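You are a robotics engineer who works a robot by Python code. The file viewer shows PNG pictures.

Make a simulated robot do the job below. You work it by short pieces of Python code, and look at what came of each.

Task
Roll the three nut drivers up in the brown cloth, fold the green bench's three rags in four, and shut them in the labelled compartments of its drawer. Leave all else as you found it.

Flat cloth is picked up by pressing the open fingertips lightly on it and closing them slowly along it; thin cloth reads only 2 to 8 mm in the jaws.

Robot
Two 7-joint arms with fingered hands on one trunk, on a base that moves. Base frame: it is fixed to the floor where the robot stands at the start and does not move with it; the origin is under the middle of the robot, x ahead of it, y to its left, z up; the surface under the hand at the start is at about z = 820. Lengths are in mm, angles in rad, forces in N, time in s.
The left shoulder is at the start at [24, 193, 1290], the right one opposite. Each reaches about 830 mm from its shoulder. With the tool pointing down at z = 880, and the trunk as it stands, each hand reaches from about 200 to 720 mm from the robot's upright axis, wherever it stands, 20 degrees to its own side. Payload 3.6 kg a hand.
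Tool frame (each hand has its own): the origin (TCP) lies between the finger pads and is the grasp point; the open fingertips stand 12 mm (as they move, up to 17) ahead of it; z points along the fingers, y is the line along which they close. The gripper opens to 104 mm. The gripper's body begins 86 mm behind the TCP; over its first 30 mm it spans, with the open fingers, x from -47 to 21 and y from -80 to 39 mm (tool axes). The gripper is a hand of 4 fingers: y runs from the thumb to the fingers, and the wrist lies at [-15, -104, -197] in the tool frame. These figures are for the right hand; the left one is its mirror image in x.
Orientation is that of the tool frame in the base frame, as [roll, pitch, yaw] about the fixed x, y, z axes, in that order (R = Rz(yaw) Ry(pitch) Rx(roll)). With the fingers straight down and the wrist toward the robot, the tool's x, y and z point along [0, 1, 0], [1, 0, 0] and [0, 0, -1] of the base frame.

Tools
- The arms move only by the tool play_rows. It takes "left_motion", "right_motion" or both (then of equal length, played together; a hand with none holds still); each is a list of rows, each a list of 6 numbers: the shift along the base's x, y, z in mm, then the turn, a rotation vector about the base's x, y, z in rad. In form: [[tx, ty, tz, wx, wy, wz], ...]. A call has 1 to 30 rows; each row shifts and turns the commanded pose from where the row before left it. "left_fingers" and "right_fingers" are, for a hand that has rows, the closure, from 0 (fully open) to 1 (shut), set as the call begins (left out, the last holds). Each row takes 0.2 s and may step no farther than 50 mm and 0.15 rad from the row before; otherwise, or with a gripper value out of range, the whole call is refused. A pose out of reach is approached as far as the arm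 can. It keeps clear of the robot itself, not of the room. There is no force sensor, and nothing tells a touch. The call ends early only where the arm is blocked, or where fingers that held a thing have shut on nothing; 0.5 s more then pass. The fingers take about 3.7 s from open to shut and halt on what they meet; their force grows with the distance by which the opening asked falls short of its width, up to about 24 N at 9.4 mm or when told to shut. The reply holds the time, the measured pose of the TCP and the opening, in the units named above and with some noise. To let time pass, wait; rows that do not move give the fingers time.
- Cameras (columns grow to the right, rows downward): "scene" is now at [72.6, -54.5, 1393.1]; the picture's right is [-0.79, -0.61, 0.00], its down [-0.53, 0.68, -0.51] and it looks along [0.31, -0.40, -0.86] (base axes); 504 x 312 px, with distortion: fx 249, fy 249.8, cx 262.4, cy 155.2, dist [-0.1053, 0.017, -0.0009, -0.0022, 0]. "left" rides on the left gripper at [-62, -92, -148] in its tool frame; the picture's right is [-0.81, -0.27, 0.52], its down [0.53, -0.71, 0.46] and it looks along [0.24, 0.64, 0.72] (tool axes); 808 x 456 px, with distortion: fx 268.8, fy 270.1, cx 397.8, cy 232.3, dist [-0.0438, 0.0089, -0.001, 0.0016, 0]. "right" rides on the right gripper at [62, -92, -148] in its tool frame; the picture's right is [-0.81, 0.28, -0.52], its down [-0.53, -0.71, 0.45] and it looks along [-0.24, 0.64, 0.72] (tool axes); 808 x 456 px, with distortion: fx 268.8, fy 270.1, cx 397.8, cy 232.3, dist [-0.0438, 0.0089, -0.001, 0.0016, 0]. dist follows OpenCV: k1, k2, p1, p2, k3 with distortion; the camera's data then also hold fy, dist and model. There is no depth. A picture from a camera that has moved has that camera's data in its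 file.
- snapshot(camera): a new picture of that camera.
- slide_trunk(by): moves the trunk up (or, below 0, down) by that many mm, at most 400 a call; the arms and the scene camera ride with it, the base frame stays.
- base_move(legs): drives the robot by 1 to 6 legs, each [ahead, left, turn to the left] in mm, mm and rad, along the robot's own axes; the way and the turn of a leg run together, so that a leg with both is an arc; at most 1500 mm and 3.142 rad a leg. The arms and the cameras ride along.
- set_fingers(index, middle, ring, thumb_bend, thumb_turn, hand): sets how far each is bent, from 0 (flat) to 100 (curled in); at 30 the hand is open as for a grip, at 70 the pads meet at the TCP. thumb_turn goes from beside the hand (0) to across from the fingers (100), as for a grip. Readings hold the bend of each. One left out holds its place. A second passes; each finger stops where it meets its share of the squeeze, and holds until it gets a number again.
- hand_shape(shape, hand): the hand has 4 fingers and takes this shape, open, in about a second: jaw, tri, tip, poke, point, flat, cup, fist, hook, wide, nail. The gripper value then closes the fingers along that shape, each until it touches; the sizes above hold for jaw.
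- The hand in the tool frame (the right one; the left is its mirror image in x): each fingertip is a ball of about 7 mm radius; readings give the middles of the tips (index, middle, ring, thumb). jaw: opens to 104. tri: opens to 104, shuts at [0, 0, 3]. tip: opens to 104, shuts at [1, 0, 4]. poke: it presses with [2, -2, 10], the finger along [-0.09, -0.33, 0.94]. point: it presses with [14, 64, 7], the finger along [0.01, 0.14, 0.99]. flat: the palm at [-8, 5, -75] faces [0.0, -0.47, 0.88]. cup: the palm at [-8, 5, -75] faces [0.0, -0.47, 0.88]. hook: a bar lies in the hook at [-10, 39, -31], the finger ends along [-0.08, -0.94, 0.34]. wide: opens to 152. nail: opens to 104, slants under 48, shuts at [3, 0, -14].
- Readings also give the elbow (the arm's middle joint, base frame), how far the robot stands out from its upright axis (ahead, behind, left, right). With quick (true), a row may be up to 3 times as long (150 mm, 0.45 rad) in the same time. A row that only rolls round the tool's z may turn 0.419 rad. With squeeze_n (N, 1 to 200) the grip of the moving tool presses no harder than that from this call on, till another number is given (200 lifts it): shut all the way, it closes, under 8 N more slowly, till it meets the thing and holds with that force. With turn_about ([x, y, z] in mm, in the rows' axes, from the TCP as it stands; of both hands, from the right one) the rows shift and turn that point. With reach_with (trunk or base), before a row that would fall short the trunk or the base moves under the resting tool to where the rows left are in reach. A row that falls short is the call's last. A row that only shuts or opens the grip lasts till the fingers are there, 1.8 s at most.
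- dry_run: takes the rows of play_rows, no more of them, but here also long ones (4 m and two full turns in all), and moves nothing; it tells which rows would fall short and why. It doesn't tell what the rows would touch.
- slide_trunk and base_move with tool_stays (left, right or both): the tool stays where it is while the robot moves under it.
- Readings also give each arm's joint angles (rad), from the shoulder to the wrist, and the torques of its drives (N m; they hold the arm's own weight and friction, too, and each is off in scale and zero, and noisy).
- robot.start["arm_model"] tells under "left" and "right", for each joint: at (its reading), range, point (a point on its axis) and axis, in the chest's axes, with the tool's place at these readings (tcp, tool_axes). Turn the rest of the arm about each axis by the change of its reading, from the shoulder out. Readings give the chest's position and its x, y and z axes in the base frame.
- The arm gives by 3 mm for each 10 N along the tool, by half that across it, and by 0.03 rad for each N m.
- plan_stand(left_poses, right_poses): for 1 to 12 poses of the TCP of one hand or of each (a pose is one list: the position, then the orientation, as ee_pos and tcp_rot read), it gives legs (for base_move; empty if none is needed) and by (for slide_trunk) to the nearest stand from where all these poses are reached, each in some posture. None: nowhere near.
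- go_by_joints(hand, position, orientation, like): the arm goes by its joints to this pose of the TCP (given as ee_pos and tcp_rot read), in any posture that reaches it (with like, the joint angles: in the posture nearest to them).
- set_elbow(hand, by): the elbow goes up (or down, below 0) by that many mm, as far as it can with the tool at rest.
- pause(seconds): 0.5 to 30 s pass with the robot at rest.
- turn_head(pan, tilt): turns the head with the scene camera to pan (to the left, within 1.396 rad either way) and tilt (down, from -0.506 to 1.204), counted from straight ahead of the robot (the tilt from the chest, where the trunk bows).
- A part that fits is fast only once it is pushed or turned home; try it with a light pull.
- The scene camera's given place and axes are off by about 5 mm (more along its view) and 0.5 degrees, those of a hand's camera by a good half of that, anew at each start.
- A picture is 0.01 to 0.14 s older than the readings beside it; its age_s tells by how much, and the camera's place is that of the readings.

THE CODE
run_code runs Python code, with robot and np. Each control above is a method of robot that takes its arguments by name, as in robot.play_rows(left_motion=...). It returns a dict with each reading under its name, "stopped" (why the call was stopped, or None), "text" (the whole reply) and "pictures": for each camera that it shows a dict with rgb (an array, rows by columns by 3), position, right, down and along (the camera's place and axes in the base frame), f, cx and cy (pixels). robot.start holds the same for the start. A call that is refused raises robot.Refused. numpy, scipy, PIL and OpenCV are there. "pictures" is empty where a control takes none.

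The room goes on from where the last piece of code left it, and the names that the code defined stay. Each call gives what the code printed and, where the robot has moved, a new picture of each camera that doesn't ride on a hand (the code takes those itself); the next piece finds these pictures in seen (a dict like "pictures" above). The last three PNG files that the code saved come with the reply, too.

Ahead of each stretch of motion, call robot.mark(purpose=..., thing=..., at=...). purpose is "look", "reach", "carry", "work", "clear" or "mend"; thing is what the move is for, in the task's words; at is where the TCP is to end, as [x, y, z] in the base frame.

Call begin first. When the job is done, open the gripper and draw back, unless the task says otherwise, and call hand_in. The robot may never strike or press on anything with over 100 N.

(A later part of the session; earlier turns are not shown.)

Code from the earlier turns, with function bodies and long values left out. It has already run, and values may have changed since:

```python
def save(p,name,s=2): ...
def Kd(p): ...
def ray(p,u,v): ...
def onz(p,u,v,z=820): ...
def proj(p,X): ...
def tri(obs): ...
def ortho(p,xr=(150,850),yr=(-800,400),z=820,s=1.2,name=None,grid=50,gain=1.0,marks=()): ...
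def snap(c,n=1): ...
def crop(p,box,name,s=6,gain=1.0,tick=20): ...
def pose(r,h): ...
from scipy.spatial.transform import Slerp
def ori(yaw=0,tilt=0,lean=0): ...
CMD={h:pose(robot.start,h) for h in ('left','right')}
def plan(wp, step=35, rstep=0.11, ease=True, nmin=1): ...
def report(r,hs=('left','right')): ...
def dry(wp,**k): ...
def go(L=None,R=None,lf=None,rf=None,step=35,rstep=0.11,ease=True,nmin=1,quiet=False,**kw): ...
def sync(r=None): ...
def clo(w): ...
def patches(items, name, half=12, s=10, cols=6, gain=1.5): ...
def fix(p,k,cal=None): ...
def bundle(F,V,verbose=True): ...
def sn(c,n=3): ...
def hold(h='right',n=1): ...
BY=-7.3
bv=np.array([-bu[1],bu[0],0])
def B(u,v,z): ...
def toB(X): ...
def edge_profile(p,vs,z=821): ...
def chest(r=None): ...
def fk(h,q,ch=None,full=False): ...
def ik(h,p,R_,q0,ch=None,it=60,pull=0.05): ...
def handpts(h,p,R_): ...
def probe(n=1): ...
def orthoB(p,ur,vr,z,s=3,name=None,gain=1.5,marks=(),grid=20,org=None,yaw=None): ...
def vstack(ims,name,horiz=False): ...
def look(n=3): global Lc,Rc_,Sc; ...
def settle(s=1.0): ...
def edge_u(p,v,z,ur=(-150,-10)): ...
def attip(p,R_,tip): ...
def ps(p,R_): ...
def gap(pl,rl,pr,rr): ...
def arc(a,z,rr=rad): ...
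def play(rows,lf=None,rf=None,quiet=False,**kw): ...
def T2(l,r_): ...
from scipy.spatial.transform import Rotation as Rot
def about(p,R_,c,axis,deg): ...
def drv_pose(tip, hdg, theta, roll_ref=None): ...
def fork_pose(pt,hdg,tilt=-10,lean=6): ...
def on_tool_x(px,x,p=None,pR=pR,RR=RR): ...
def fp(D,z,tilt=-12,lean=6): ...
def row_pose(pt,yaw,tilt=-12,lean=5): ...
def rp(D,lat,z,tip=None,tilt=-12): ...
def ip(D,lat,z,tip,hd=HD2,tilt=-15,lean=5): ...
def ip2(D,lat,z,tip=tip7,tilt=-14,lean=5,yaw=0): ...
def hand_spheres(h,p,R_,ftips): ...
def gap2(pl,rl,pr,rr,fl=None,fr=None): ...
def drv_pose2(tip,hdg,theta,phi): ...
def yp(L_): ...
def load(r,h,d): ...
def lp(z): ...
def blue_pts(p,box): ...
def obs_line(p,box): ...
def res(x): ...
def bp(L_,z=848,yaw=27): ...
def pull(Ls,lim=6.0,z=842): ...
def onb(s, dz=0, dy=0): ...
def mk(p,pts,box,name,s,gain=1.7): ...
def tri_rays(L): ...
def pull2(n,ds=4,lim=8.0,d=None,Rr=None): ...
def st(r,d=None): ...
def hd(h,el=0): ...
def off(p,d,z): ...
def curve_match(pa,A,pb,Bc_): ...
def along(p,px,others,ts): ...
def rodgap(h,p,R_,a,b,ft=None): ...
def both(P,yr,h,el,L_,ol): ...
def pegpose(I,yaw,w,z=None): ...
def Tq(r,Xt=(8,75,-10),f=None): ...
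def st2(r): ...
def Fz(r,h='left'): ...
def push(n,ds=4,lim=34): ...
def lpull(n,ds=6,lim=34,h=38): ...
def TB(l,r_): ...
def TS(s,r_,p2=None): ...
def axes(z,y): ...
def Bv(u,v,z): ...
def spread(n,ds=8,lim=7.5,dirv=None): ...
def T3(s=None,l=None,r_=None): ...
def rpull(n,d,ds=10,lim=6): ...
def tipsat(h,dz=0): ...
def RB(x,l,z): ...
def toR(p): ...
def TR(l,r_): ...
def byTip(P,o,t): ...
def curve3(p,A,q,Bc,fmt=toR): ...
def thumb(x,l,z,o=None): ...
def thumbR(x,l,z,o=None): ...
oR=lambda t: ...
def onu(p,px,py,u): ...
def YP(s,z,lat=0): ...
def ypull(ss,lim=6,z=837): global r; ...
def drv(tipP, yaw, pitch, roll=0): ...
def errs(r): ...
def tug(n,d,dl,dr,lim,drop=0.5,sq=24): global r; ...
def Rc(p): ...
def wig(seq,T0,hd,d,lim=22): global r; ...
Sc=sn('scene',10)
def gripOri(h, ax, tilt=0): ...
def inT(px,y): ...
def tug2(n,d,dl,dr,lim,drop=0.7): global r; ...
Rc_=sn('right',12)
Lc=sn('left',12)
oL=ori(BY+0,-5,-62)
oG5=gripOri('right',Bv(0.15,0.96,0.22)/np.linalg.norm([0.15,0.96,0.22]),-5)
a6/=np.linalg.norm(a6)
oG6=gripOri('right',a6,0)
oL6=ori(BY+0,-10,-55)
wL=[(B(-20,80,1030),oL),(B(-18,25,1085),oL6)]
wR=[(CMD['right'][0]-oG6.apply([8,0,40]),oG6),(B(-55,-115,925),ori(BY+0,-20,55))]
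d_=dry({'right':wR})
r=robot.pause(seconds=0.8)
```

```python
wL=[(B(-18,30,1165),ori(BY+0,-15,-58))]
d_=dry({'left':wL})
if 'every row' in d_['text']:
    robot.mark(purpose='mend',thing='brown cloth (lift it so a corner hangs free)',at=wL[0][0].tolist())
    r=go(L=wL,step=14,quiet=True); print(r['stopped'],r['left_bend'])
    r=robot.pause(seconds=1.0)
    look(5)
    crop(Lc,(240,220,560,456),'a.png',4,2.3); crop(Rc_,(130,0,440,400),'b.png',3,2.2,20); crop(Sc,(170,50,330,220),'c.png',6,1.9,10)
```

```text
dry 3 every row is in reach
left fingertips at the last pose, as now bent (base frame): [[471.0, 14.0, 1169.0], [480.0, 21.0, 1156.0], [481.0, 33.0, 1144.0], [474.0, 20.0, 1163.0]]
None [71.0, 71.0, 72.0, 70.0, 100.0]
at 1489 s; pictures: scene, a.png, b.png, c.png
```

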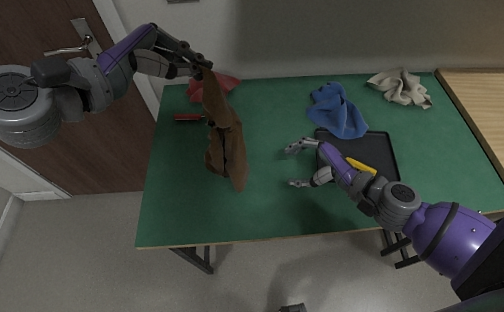

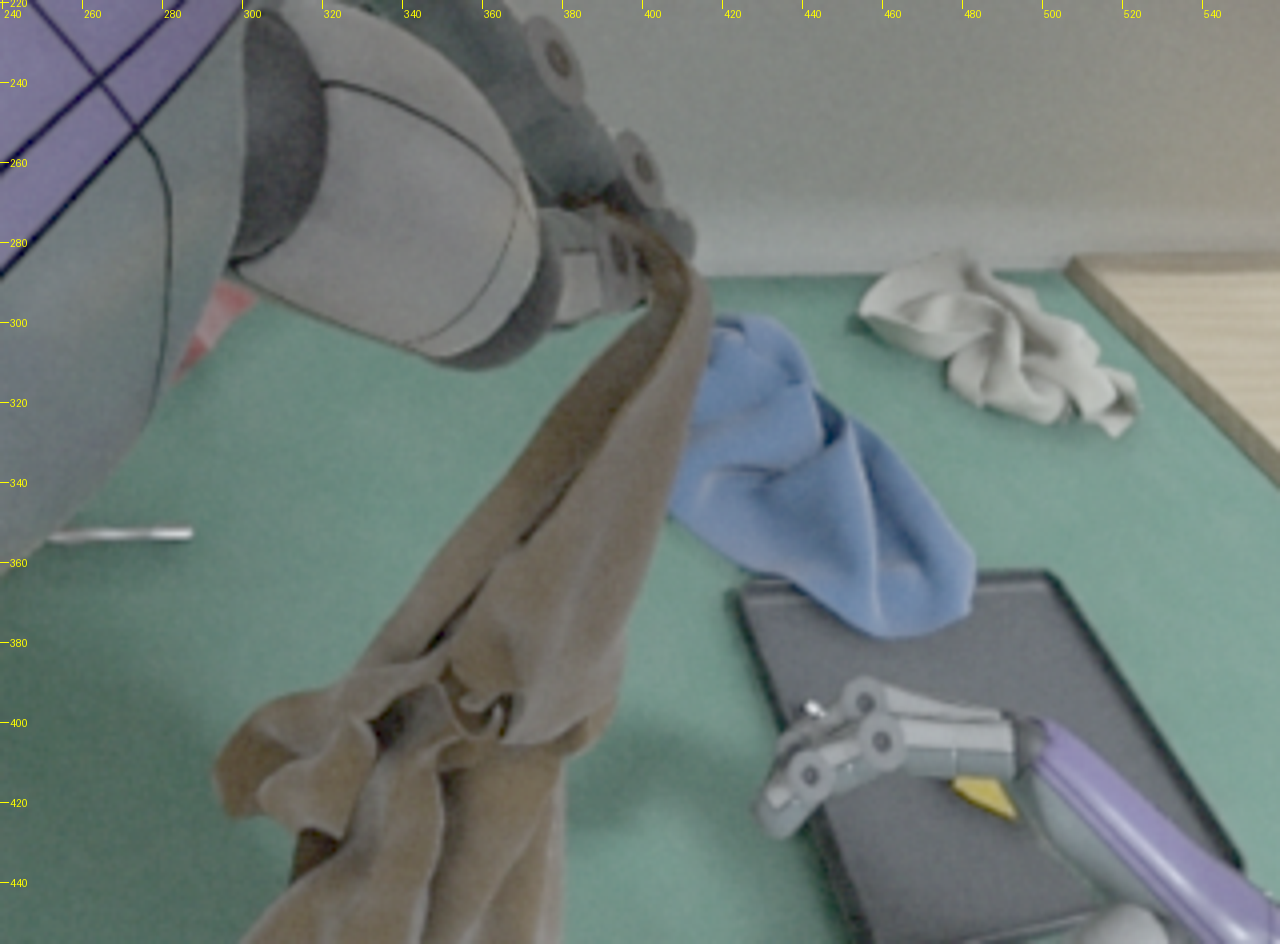

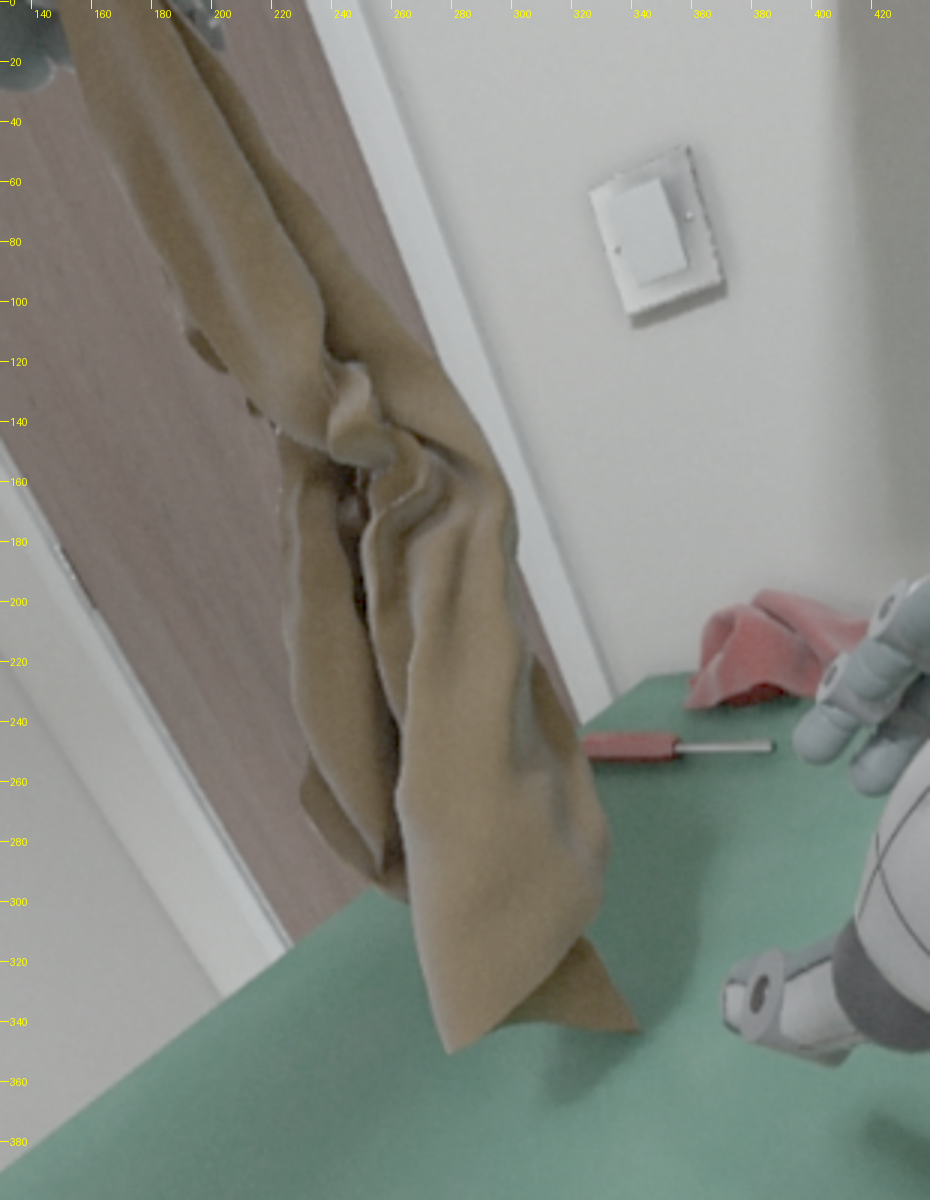

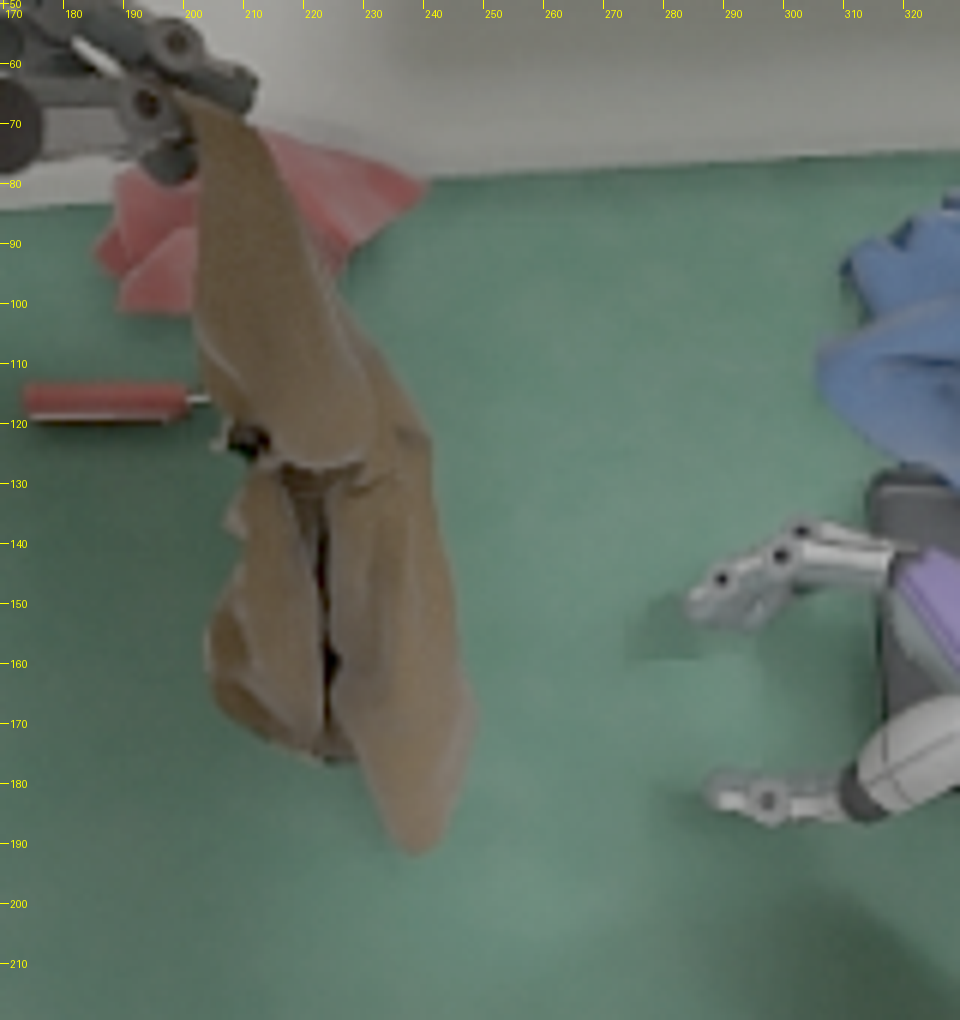

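```python
X2,e=tri([(Sc,239,191.5),(Rc_,279,350)]); print(toB(X2).round(),e)
d=ray(Rc_,342,343); o=np.array(Rc_['position'])
for t in range(220,330,12):
    X=o+d*t; print(t,toB(X).round(),np.linalg.norm(X-X2).round(),proj(Sc,X).round(1))
```

```text
[-89.   1. 877.] [0.9, 0.9]
220 [-81. -66. 887.] 68.0 [268.1 184.8]
232 [-75. -59. 880.] 62.0 [264.7 184.1]
244 [-69. -51. 873.] 56.0 [261.4 183.3]
256 [-63. -44. 866.] 54.0 [258.1 182.6]
268 [-57. -37. 858.] 53.0 [255.  181.9]
280 [-51. -29. 851.] 56.0 [252.  181.3]
292 [-45. -22. 844.] 60.0 [249.1 180.6]
304 [-39. -15. 836.] 67.0 [246.2 180. ]
316 [-33.  -7. 829.] 75.0 [243.4 179.4]
328 [-27.   0. 822.] 84.0 [240.8 178.8]
at 1489 s; pictures: none, as the robot has not moved
```

```python
oR=ori(BY+5,-5,60); Pg=B(-82,2,895)
wR=[(Pg-oR.apply([0,0,50]),oR),(Pg,oR)]
d_=dry({'right':wR})
robot.mark(purpose='reach',thing='brown cloth (corner)',at=Pg.tolist())
r=go(R=wR,rf=clo(48),step=[28,14],quiet=True); print(r['stopped'])
r=play(hold('right',2),rf=1,squeeze_n=18,quiet=True); print(r['right_gripper_width'],r['right_bend'])
wL=[(B(-20,70,1140),CMD['left'][1]),(B(-20,120,1085),ori(BY+0,-15,-60))]; wR=[(B(-70,-50,950),oR),(B(-40,-110,1050),ori(BY+0,-15,60))]
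print([np.linalg.norm(a[0]-b[0]).round() for a,b in zip(wL,wR)])
d_=dry({'left':wL,'right':wR})
robot.mark(purpose='mend',thing='brown cloth (open it out)',at=wR[-1][0].tolist())
r=go(L=wL,R=wR,step=18,quiet=True); print(r['stopped'],[e.round(1) for e in errs(r)],r['right_bend'])
look(4)
crop(Lc,(300,180,720,456),'a.png',3,2.3); crop(Rc_,(100,150,520,456),'b.png',3,2.2,20); crop(Sc,(140,60,360,220),'c.png',6,1.9,10)
```

```text
dry 5 every row is in reach
right fingertips at the last pose, as now bent (base frame): [[440.0, 6.0, 902.0], [441.0, -3.0, 887.0], [443.0, -15.0, 874.0], [374.0, 4.0, 891.0]]
None
0.0 [70.0, 71.0, 72.0, 70.0, 100.0]
[np.float64(230.0), np.float64(234.0)]
dry 7 every row is in reach
left fingertips at the last pose, as now bent (base frame): [[481.0, 103.0, 1089.0], [489.0, 110.0, 1076.0], [491.0, 121.0, 1063.0], [483.0, 109.0, 1083.0]]
right fingertips at the last pose, as now bent (base frame): [[438.0, -109.0, 1055.0], [439.0, -118.0, 1040.0], [439.0, -130.0, 1027.0], [431.0, -112.0, 1047.0]]
None [array([-0.2, -0.3,  1.4]), array([0.6, 0.8, 0. ])] [70.0, 71.0, 71.0, 70.0, 100.0]
at 1497 s; pictures: scene, a.png, b.png, c.png
```

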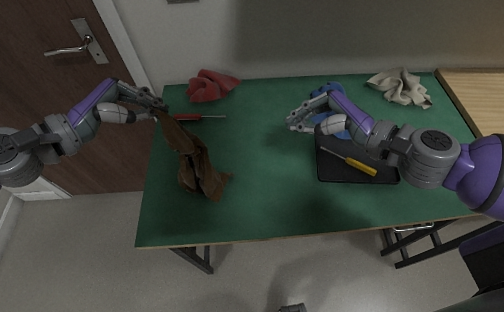

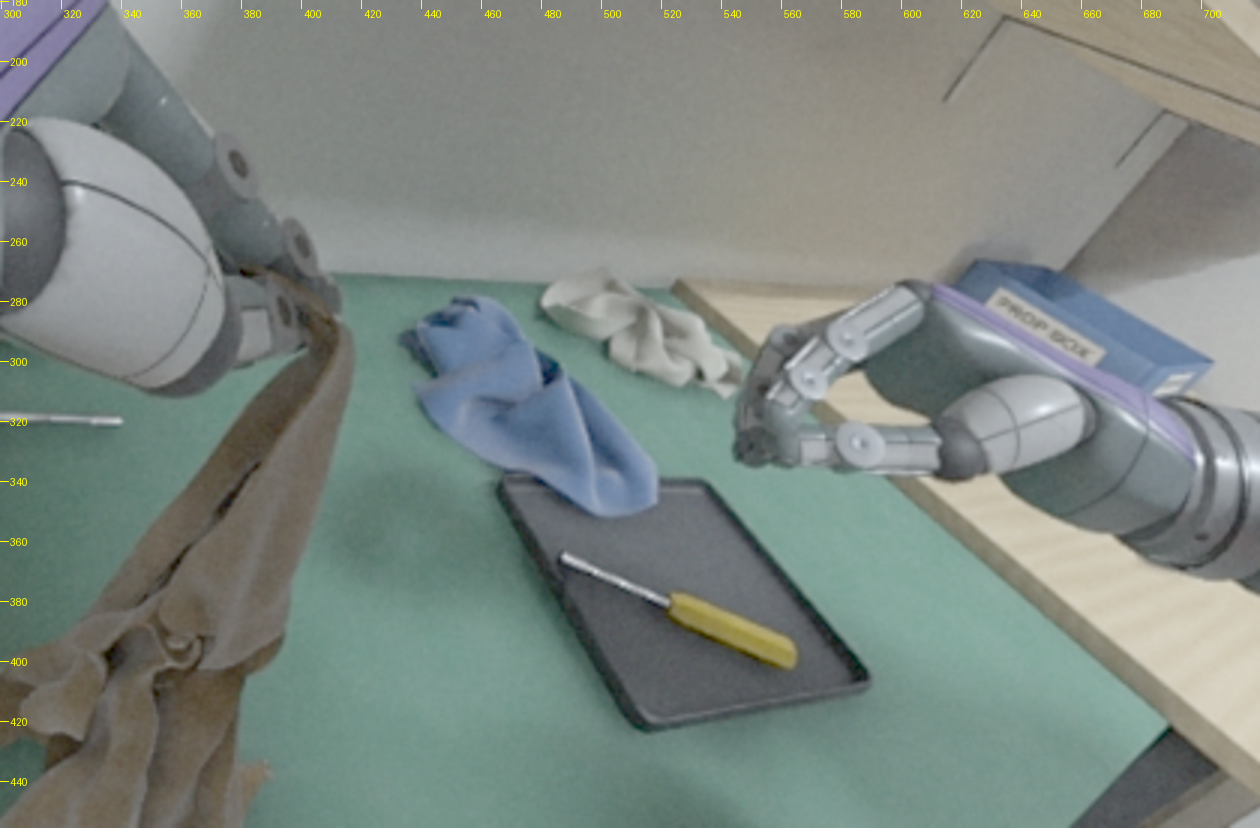

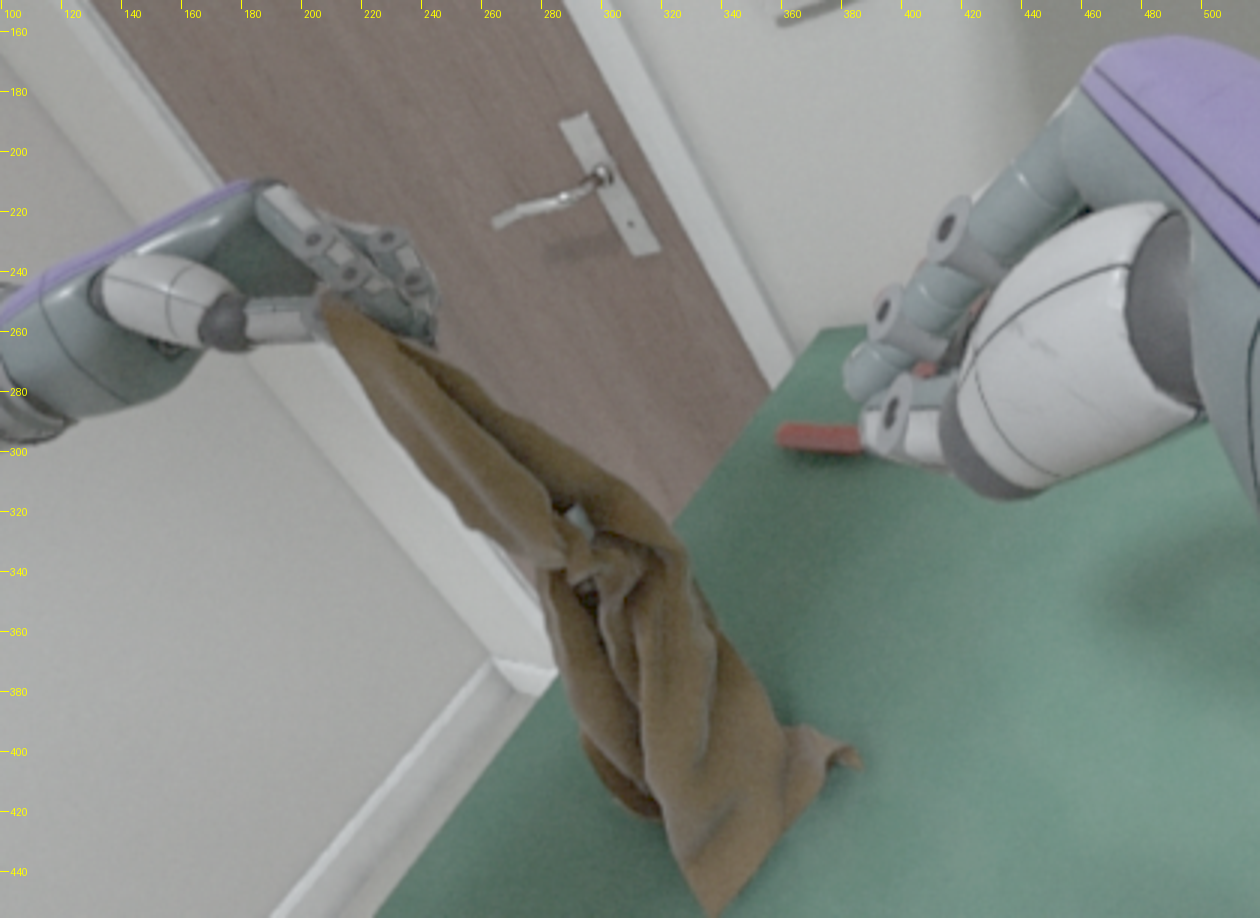

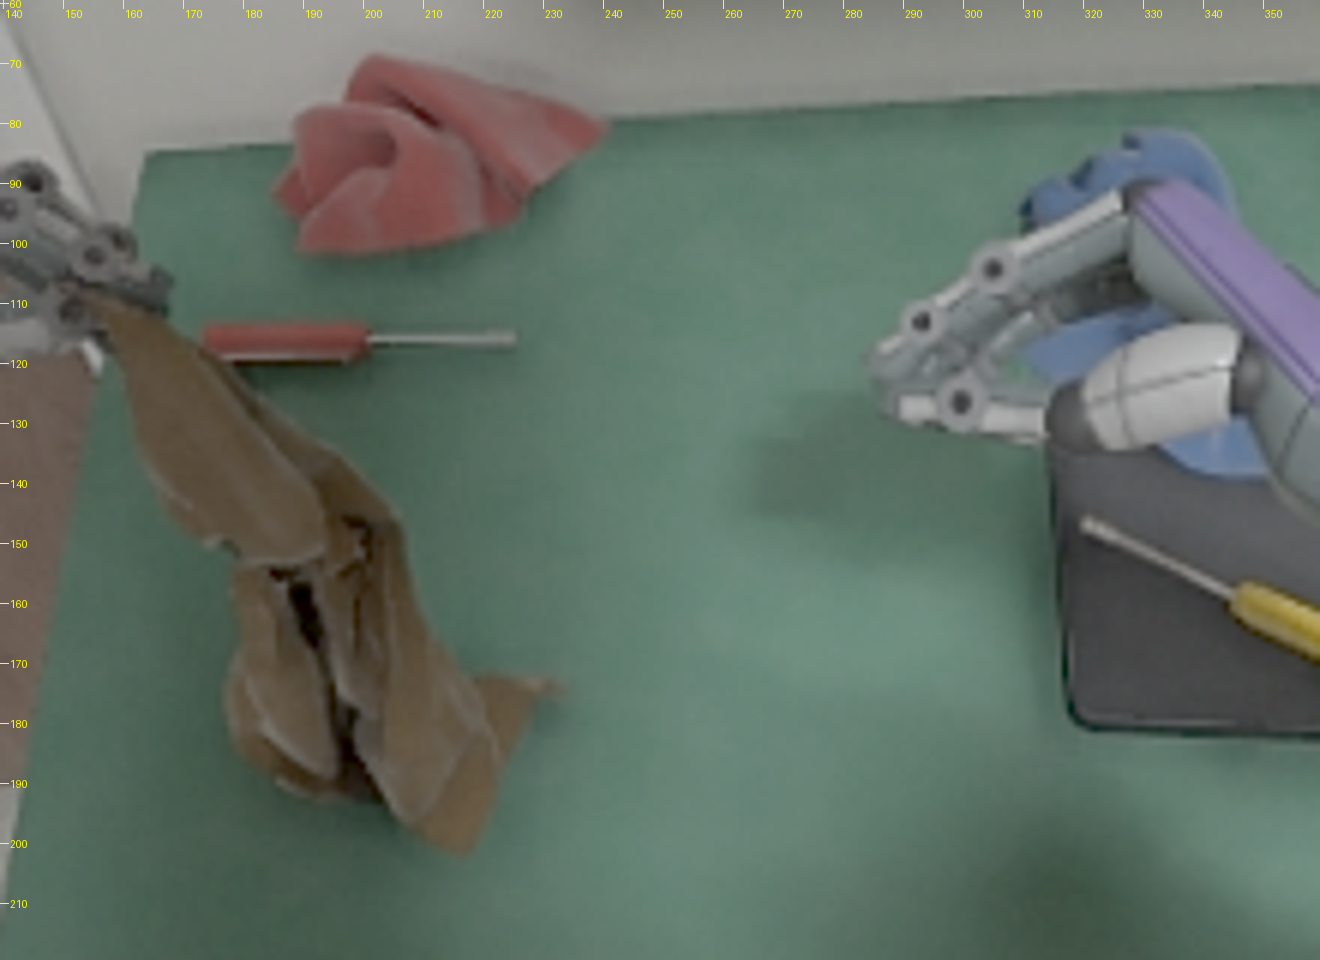

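```python
print('A tip',T3((233,175),(388,439),(386,405)))
print('A ridge',T3((230,173),(386,434),(378,398)))
print([toB(onz(Sc,*p,823)).round() for p in [(233,175),(219,172),(223,185),(217,201)]])
crop(Rc_,(300,350,420,456),'b.png',8,2.2,10)
```

```text
A tip (array([-16.,  20., 825.]), array([0.4, 1.1, 1.4]), 278)
A ridge (array([-16.,  27., 838.]), array([0.7, 1.9, 1.4]), 264)
[array([-15.,  20., 823.]), array([ -3.,  57., 823.]), array([-42.,  46., 823.]), array([-85.,  60., 823.])]
at 1497 s; pictures: b.png
```

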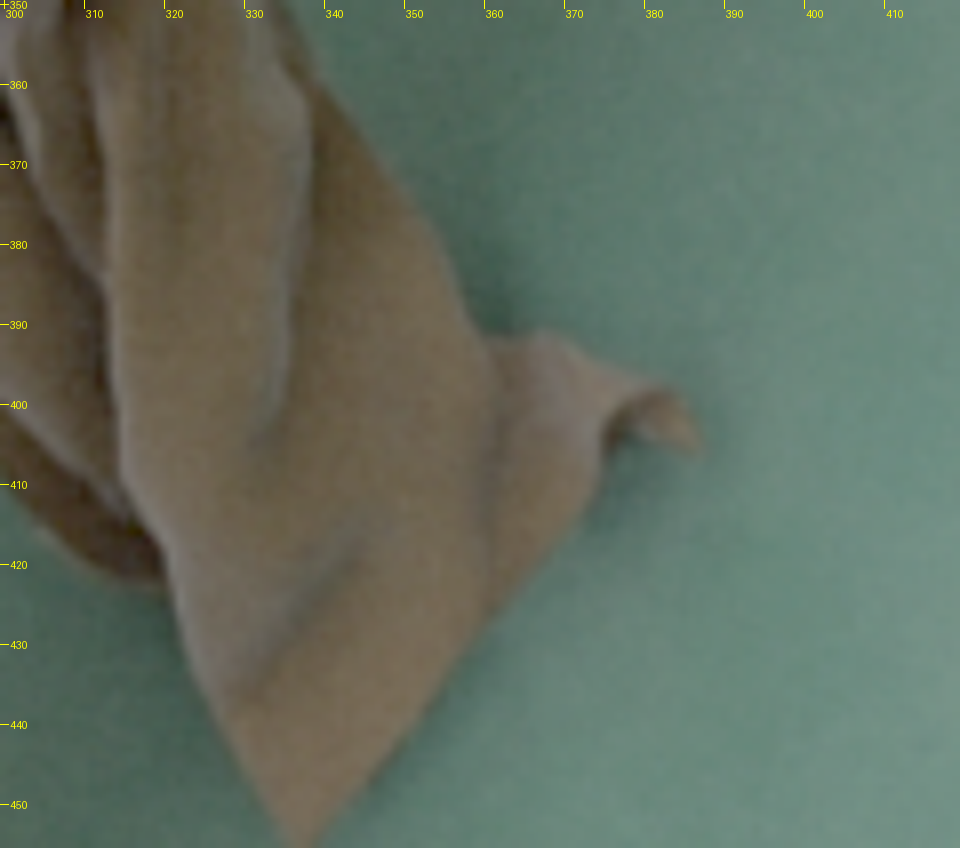

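```python
oR=ori(BY+10,-3,10); Pg=B(-18,35,834)
wR=[(B(-25,-25,920),ori(BY+8,-8,30)),(B(-19,25,862),oR),(Pg,oR)]
print([gap2(*CMD['left'],*b) for b in wR]); d_=dry({'right':wR})
robot.mark(purpose='mend',thing='brown cloth (corner)',at=Pg.tolist())
r=go(R=wR,rf=clo(46),step=[35,28,12],quiet=True); print(r['stopped'])
if r['stopped']: r=go(R=wR,rf=clo(46),step=[35,28,12],quiet=True); print(r['stopped'])
print(errs(r)[1].round(1))
r=play(hold('right',3),rf=clo(16),squeeze_n=7,quiet=True)
r=play(hold('right',1),rf=1,squeeze_n=18,quiet=True); print(r['right_gripper_width'],r['right_bend'])
r=go(R=[(Pg+Bv(0,-18,22),oR)],step=12,quiet=True)
look(4)
crop(Rc_,(240,160,500,400),'b.png',4,2.2,20); crop(Sc,(160,120,300,220),'c.png',8,1.9,10)
```

```text
[(np.float64(174.4), 0, 15), (np.float64(116.5), 0, 28), (np.float64(126.4), 33, 28)]
dry 11 every row is in reach
right fingertips at the last pose, as now bent (base frame): [[480.0, 33.0, 832.0], [479.0, 15.0, 829.0], [481.0, -2.0, 829.0], [472.0, 25.0, 832.0]]
None
[0.9 1.4 0.1]
5.3 [70.0, 69.0, 70.0, 68.0, 100.0]
at 1505 s; pictures: scene, b.png, c.png
```

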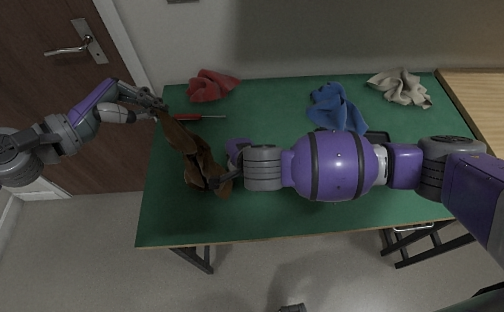

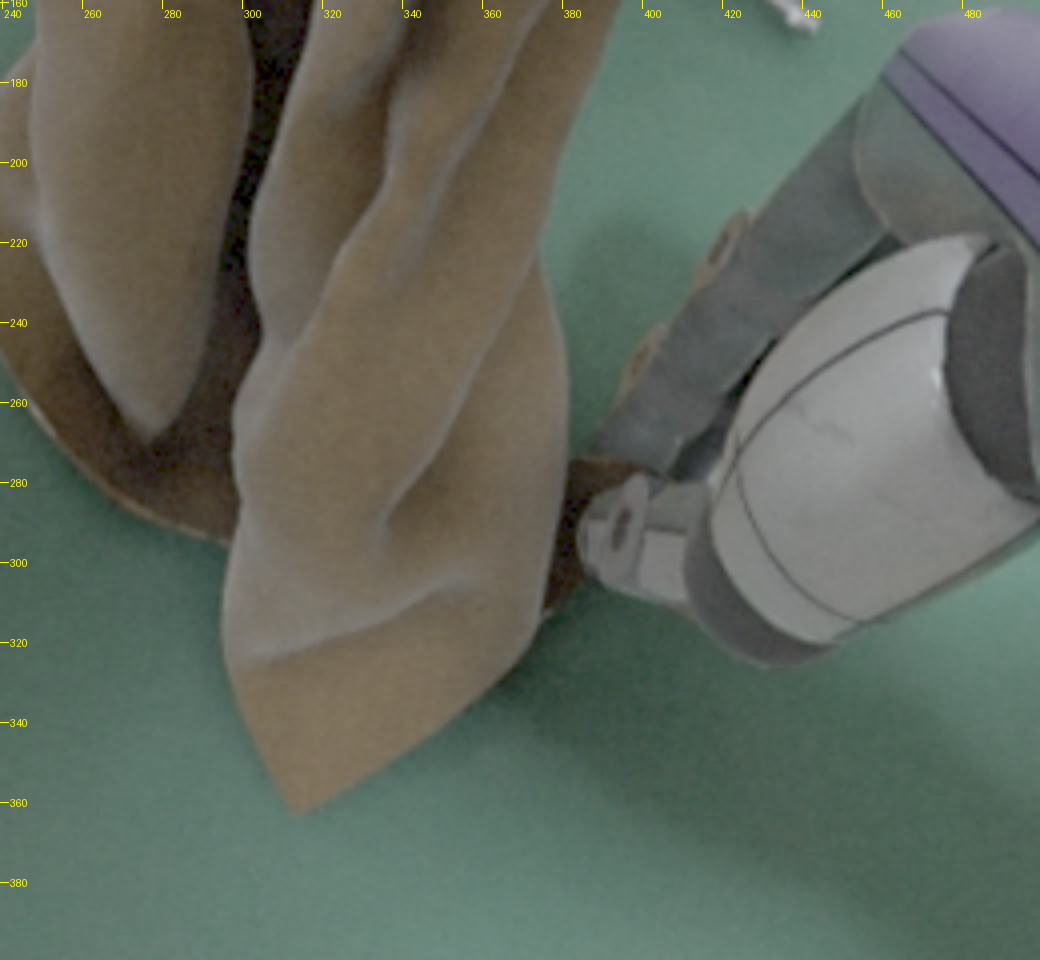

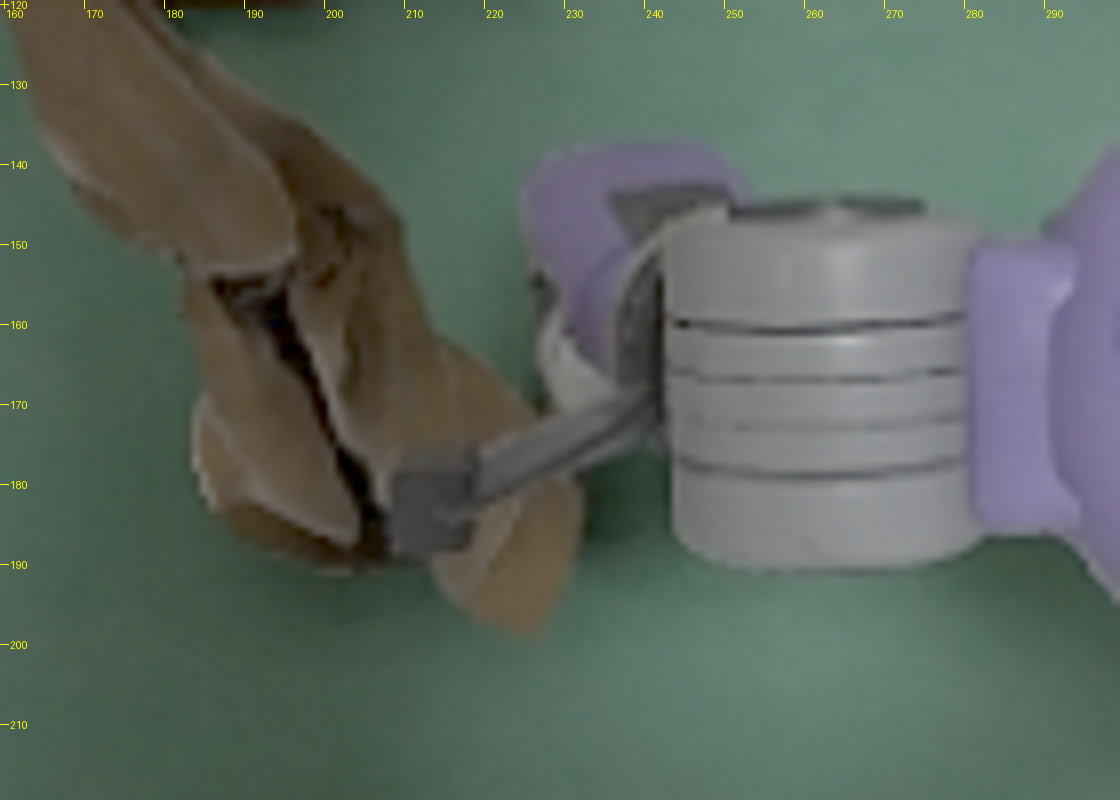

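```python
wL=[(B(-20,120,1085),CMD['left'][1]),(B(-20,125,1075),ori(BY+0,-15,-55))]; wR=[(B(-22,-55,930),ori(BY+5,-10,30)),(B(-25,-115,1060),ori(BY+0,-15,55))]
print([np.linalg.norm(a[0]-b[0]).round() for a,b in zip(wL,wR)])
d_=dry({'left':wL,'right':wR})
robot.mark(purpose='mend',thing='brown cloth (open it out)',at=wR[-1][0].tolist())
r=go(L=wL,R=wR,step=18,quiet=True); print(r['stopped'],[e.round(1) for e in errs(r)],r['right_bend'])
r=spread(7,ds=14,lim=3.5)
look(4)
crop(Lc,(300,180,720,456),'a.png',3,2.3); crop(Rc_,(100,150,520,456),'b.png',3,2.2,20); crop(Sc,(130,70,350,220),'c.png',6,1.9,10)
```

```text
[np.float64(234.0), np.float64(241.0)]
dry 9 every row is in reach
left fingertips at the last pose, as now bent (base frame): [[481.0, 108.0, 1079.0], [490.0, 116.0, 1066.0], [492.0, 128.0, 1054.0], [484.0, 115.0, 1073.0]]
right fingertips at the last pose, as now bent (base frame): [[457.0, -118.0, 1063.0], [459.0, -127.0, 1051.0], [456.0, -140.0, 1039.0], [443.0, -120.0, 1057.0]]
None [array([ 0.2, -0.9,  0.7]), array([0.3, 1.1, 0. ])] [70.0, 69.0, 71.0, 69.0, 100.0]
D 253.6 err 0.9 [71.0, 71.0, 72.0, 70.0] [70.0, 69.0, 71.0, 69.0] None
D 267.9 err 0.6 [71.0, 71.0, 72.0, 70.0] [70.0, 69.0, 71.0, 69.0] None
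D 282.0 err 0.5 [71.0, 71.0, 72.0, 70.0] [70.0, 69.0, 71.0, 69.0] None
D 295.5 err 1.0 [71.0, 71.0, 72.0, 70.0] [70.0, 69.0, 71.0, 69.0] None
D 310.0 err 0.5 [71.0, 71.0, 72.0, 70.0] [70.0, 69.0, 71.0, 69.0] None
D 323.7 err 0.9 [71.0, 71.0, 72.0, 70.0] [70.0, 69.0, 71.0, 69.0] None
D 338.4 err 0.1 [71.0, 71.0, 72.0, 70.0] [70.0, 69.0, 71.0, 69.0] None
at 1515 s; pictures: scene, a.png, b.png, c.png
```

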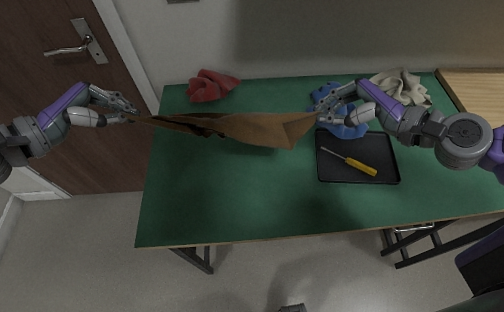

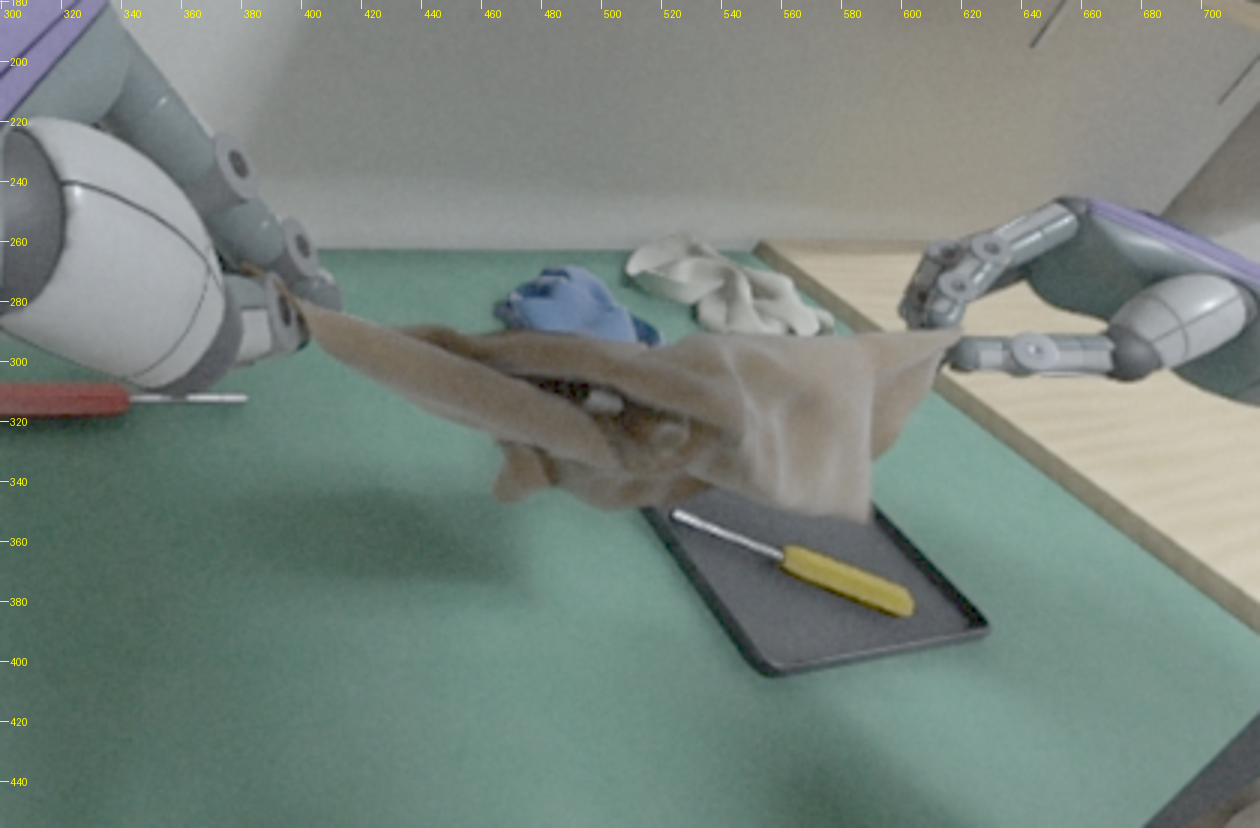

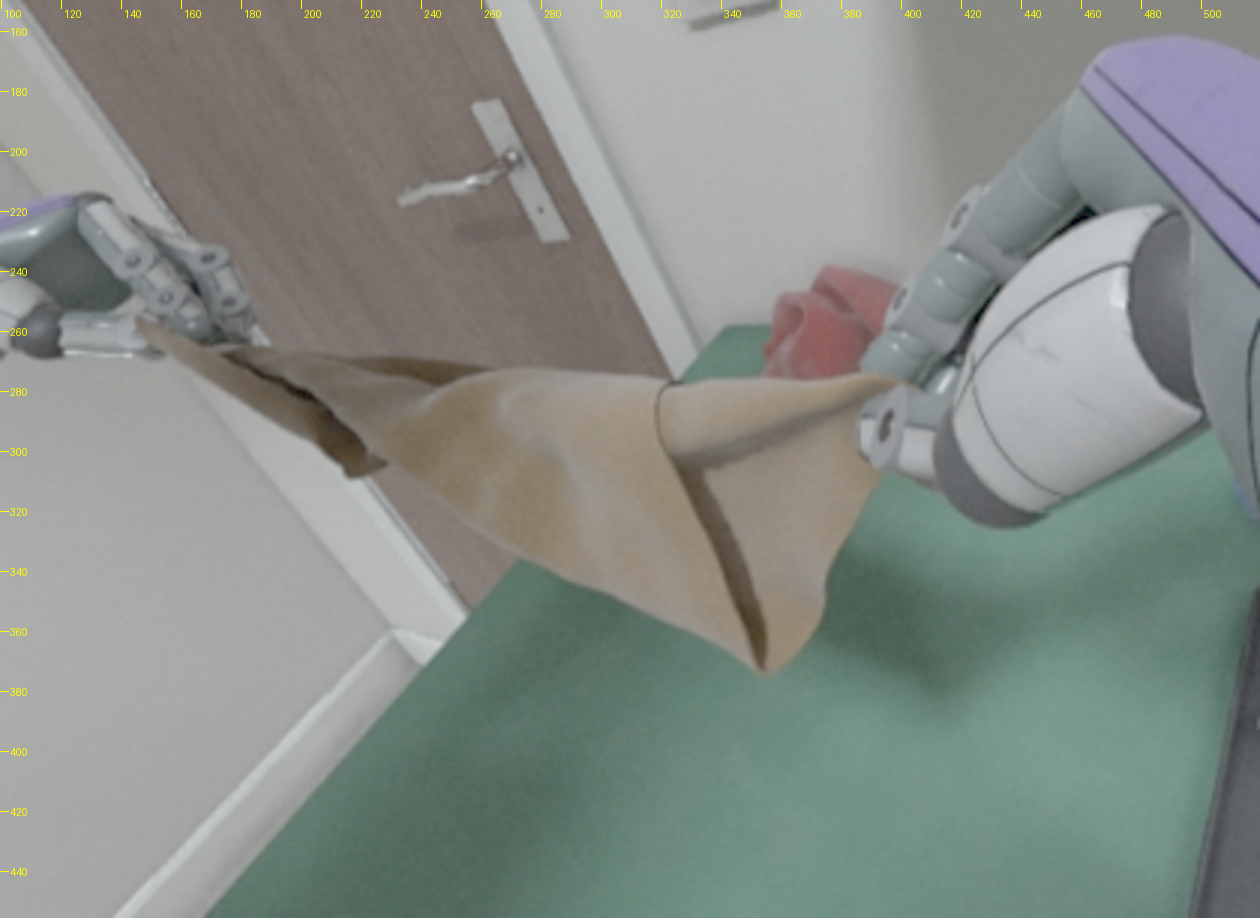

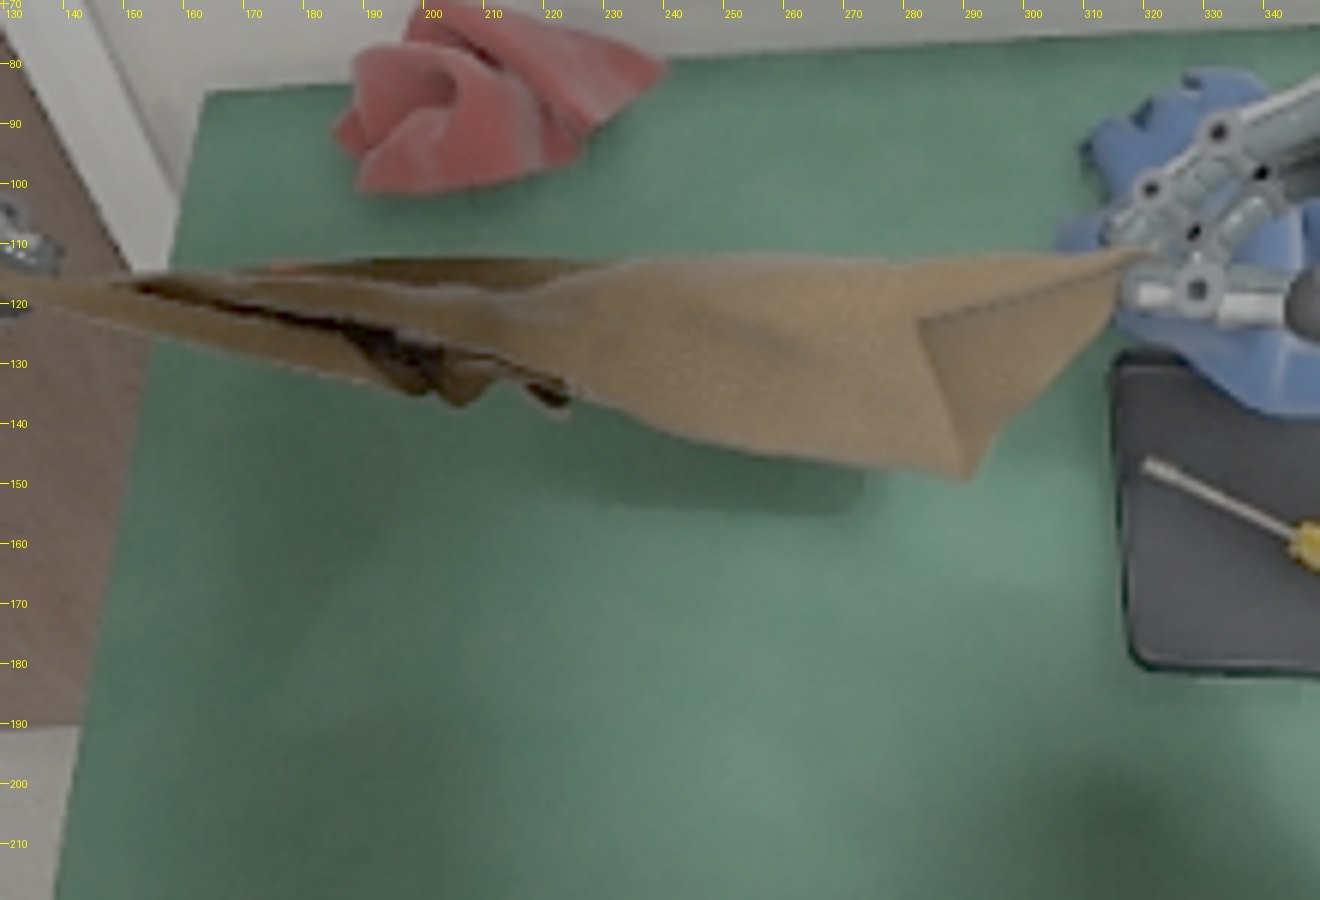

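```python
d_=dry({'left':[(CMD['left'][0]+bv*35,CMD['left'][1])],'right':[(CMD['right'][0]-bv*35,CMD['right'][1])]})
r=spread(5,ds=14,lim=3.0)
look(5)
crop(Lc,(380,240,700,400),'a.png',5,2.3); crop(Rc_,(100,200,440,420),'b.png',4,2.2,20); crop(Sc,(110,80,350,180),'c.png',6,1.9,10)
```

```text
dry 2 every row is in reach
left fingertips at the last pose, as now bent (base frame): [[493.0, 192.0, 1082.0], [502.0, 200.0, 1069.0], [503.0, 212.0, 1057.0], [495.0, 198.0, 1075.0]]
right fingertips at the last pose, as now bent (base frame): [[446.0, -202.0, 1060.0], [448.0, -211.0, 1049.0], [445.0, -223.0, 1036.0], [432.0, -205.0, 1055.0]]
D 351.8 err 0.7 [71.0, 71.0, 72.0, 70.0] [70.0, 69.0, 71.0, 69.0] None
D 366.6 err -0.1 [71.0, 71.0, 72.0, 70.0] [70.0, 69.0, 71.0, 69.0] None
D 380.3 err 0.2 [71.0, 71.0, 72.0, 70.0] [70.0, 69.0, 71.0, 69.0] None
D 393.1 err 1.5 [71.0, 71.0, 72.0, 70.0] [70.0, 70.0, 71.0, 69.0] None
D 404.4 err 4.2 [71.0, 71.0, 72.0, 70.0] [70.0, 70.0, 71.0, 69.0] None
at 1521 s; pictures: scene, a.png, b.png, c.png
```

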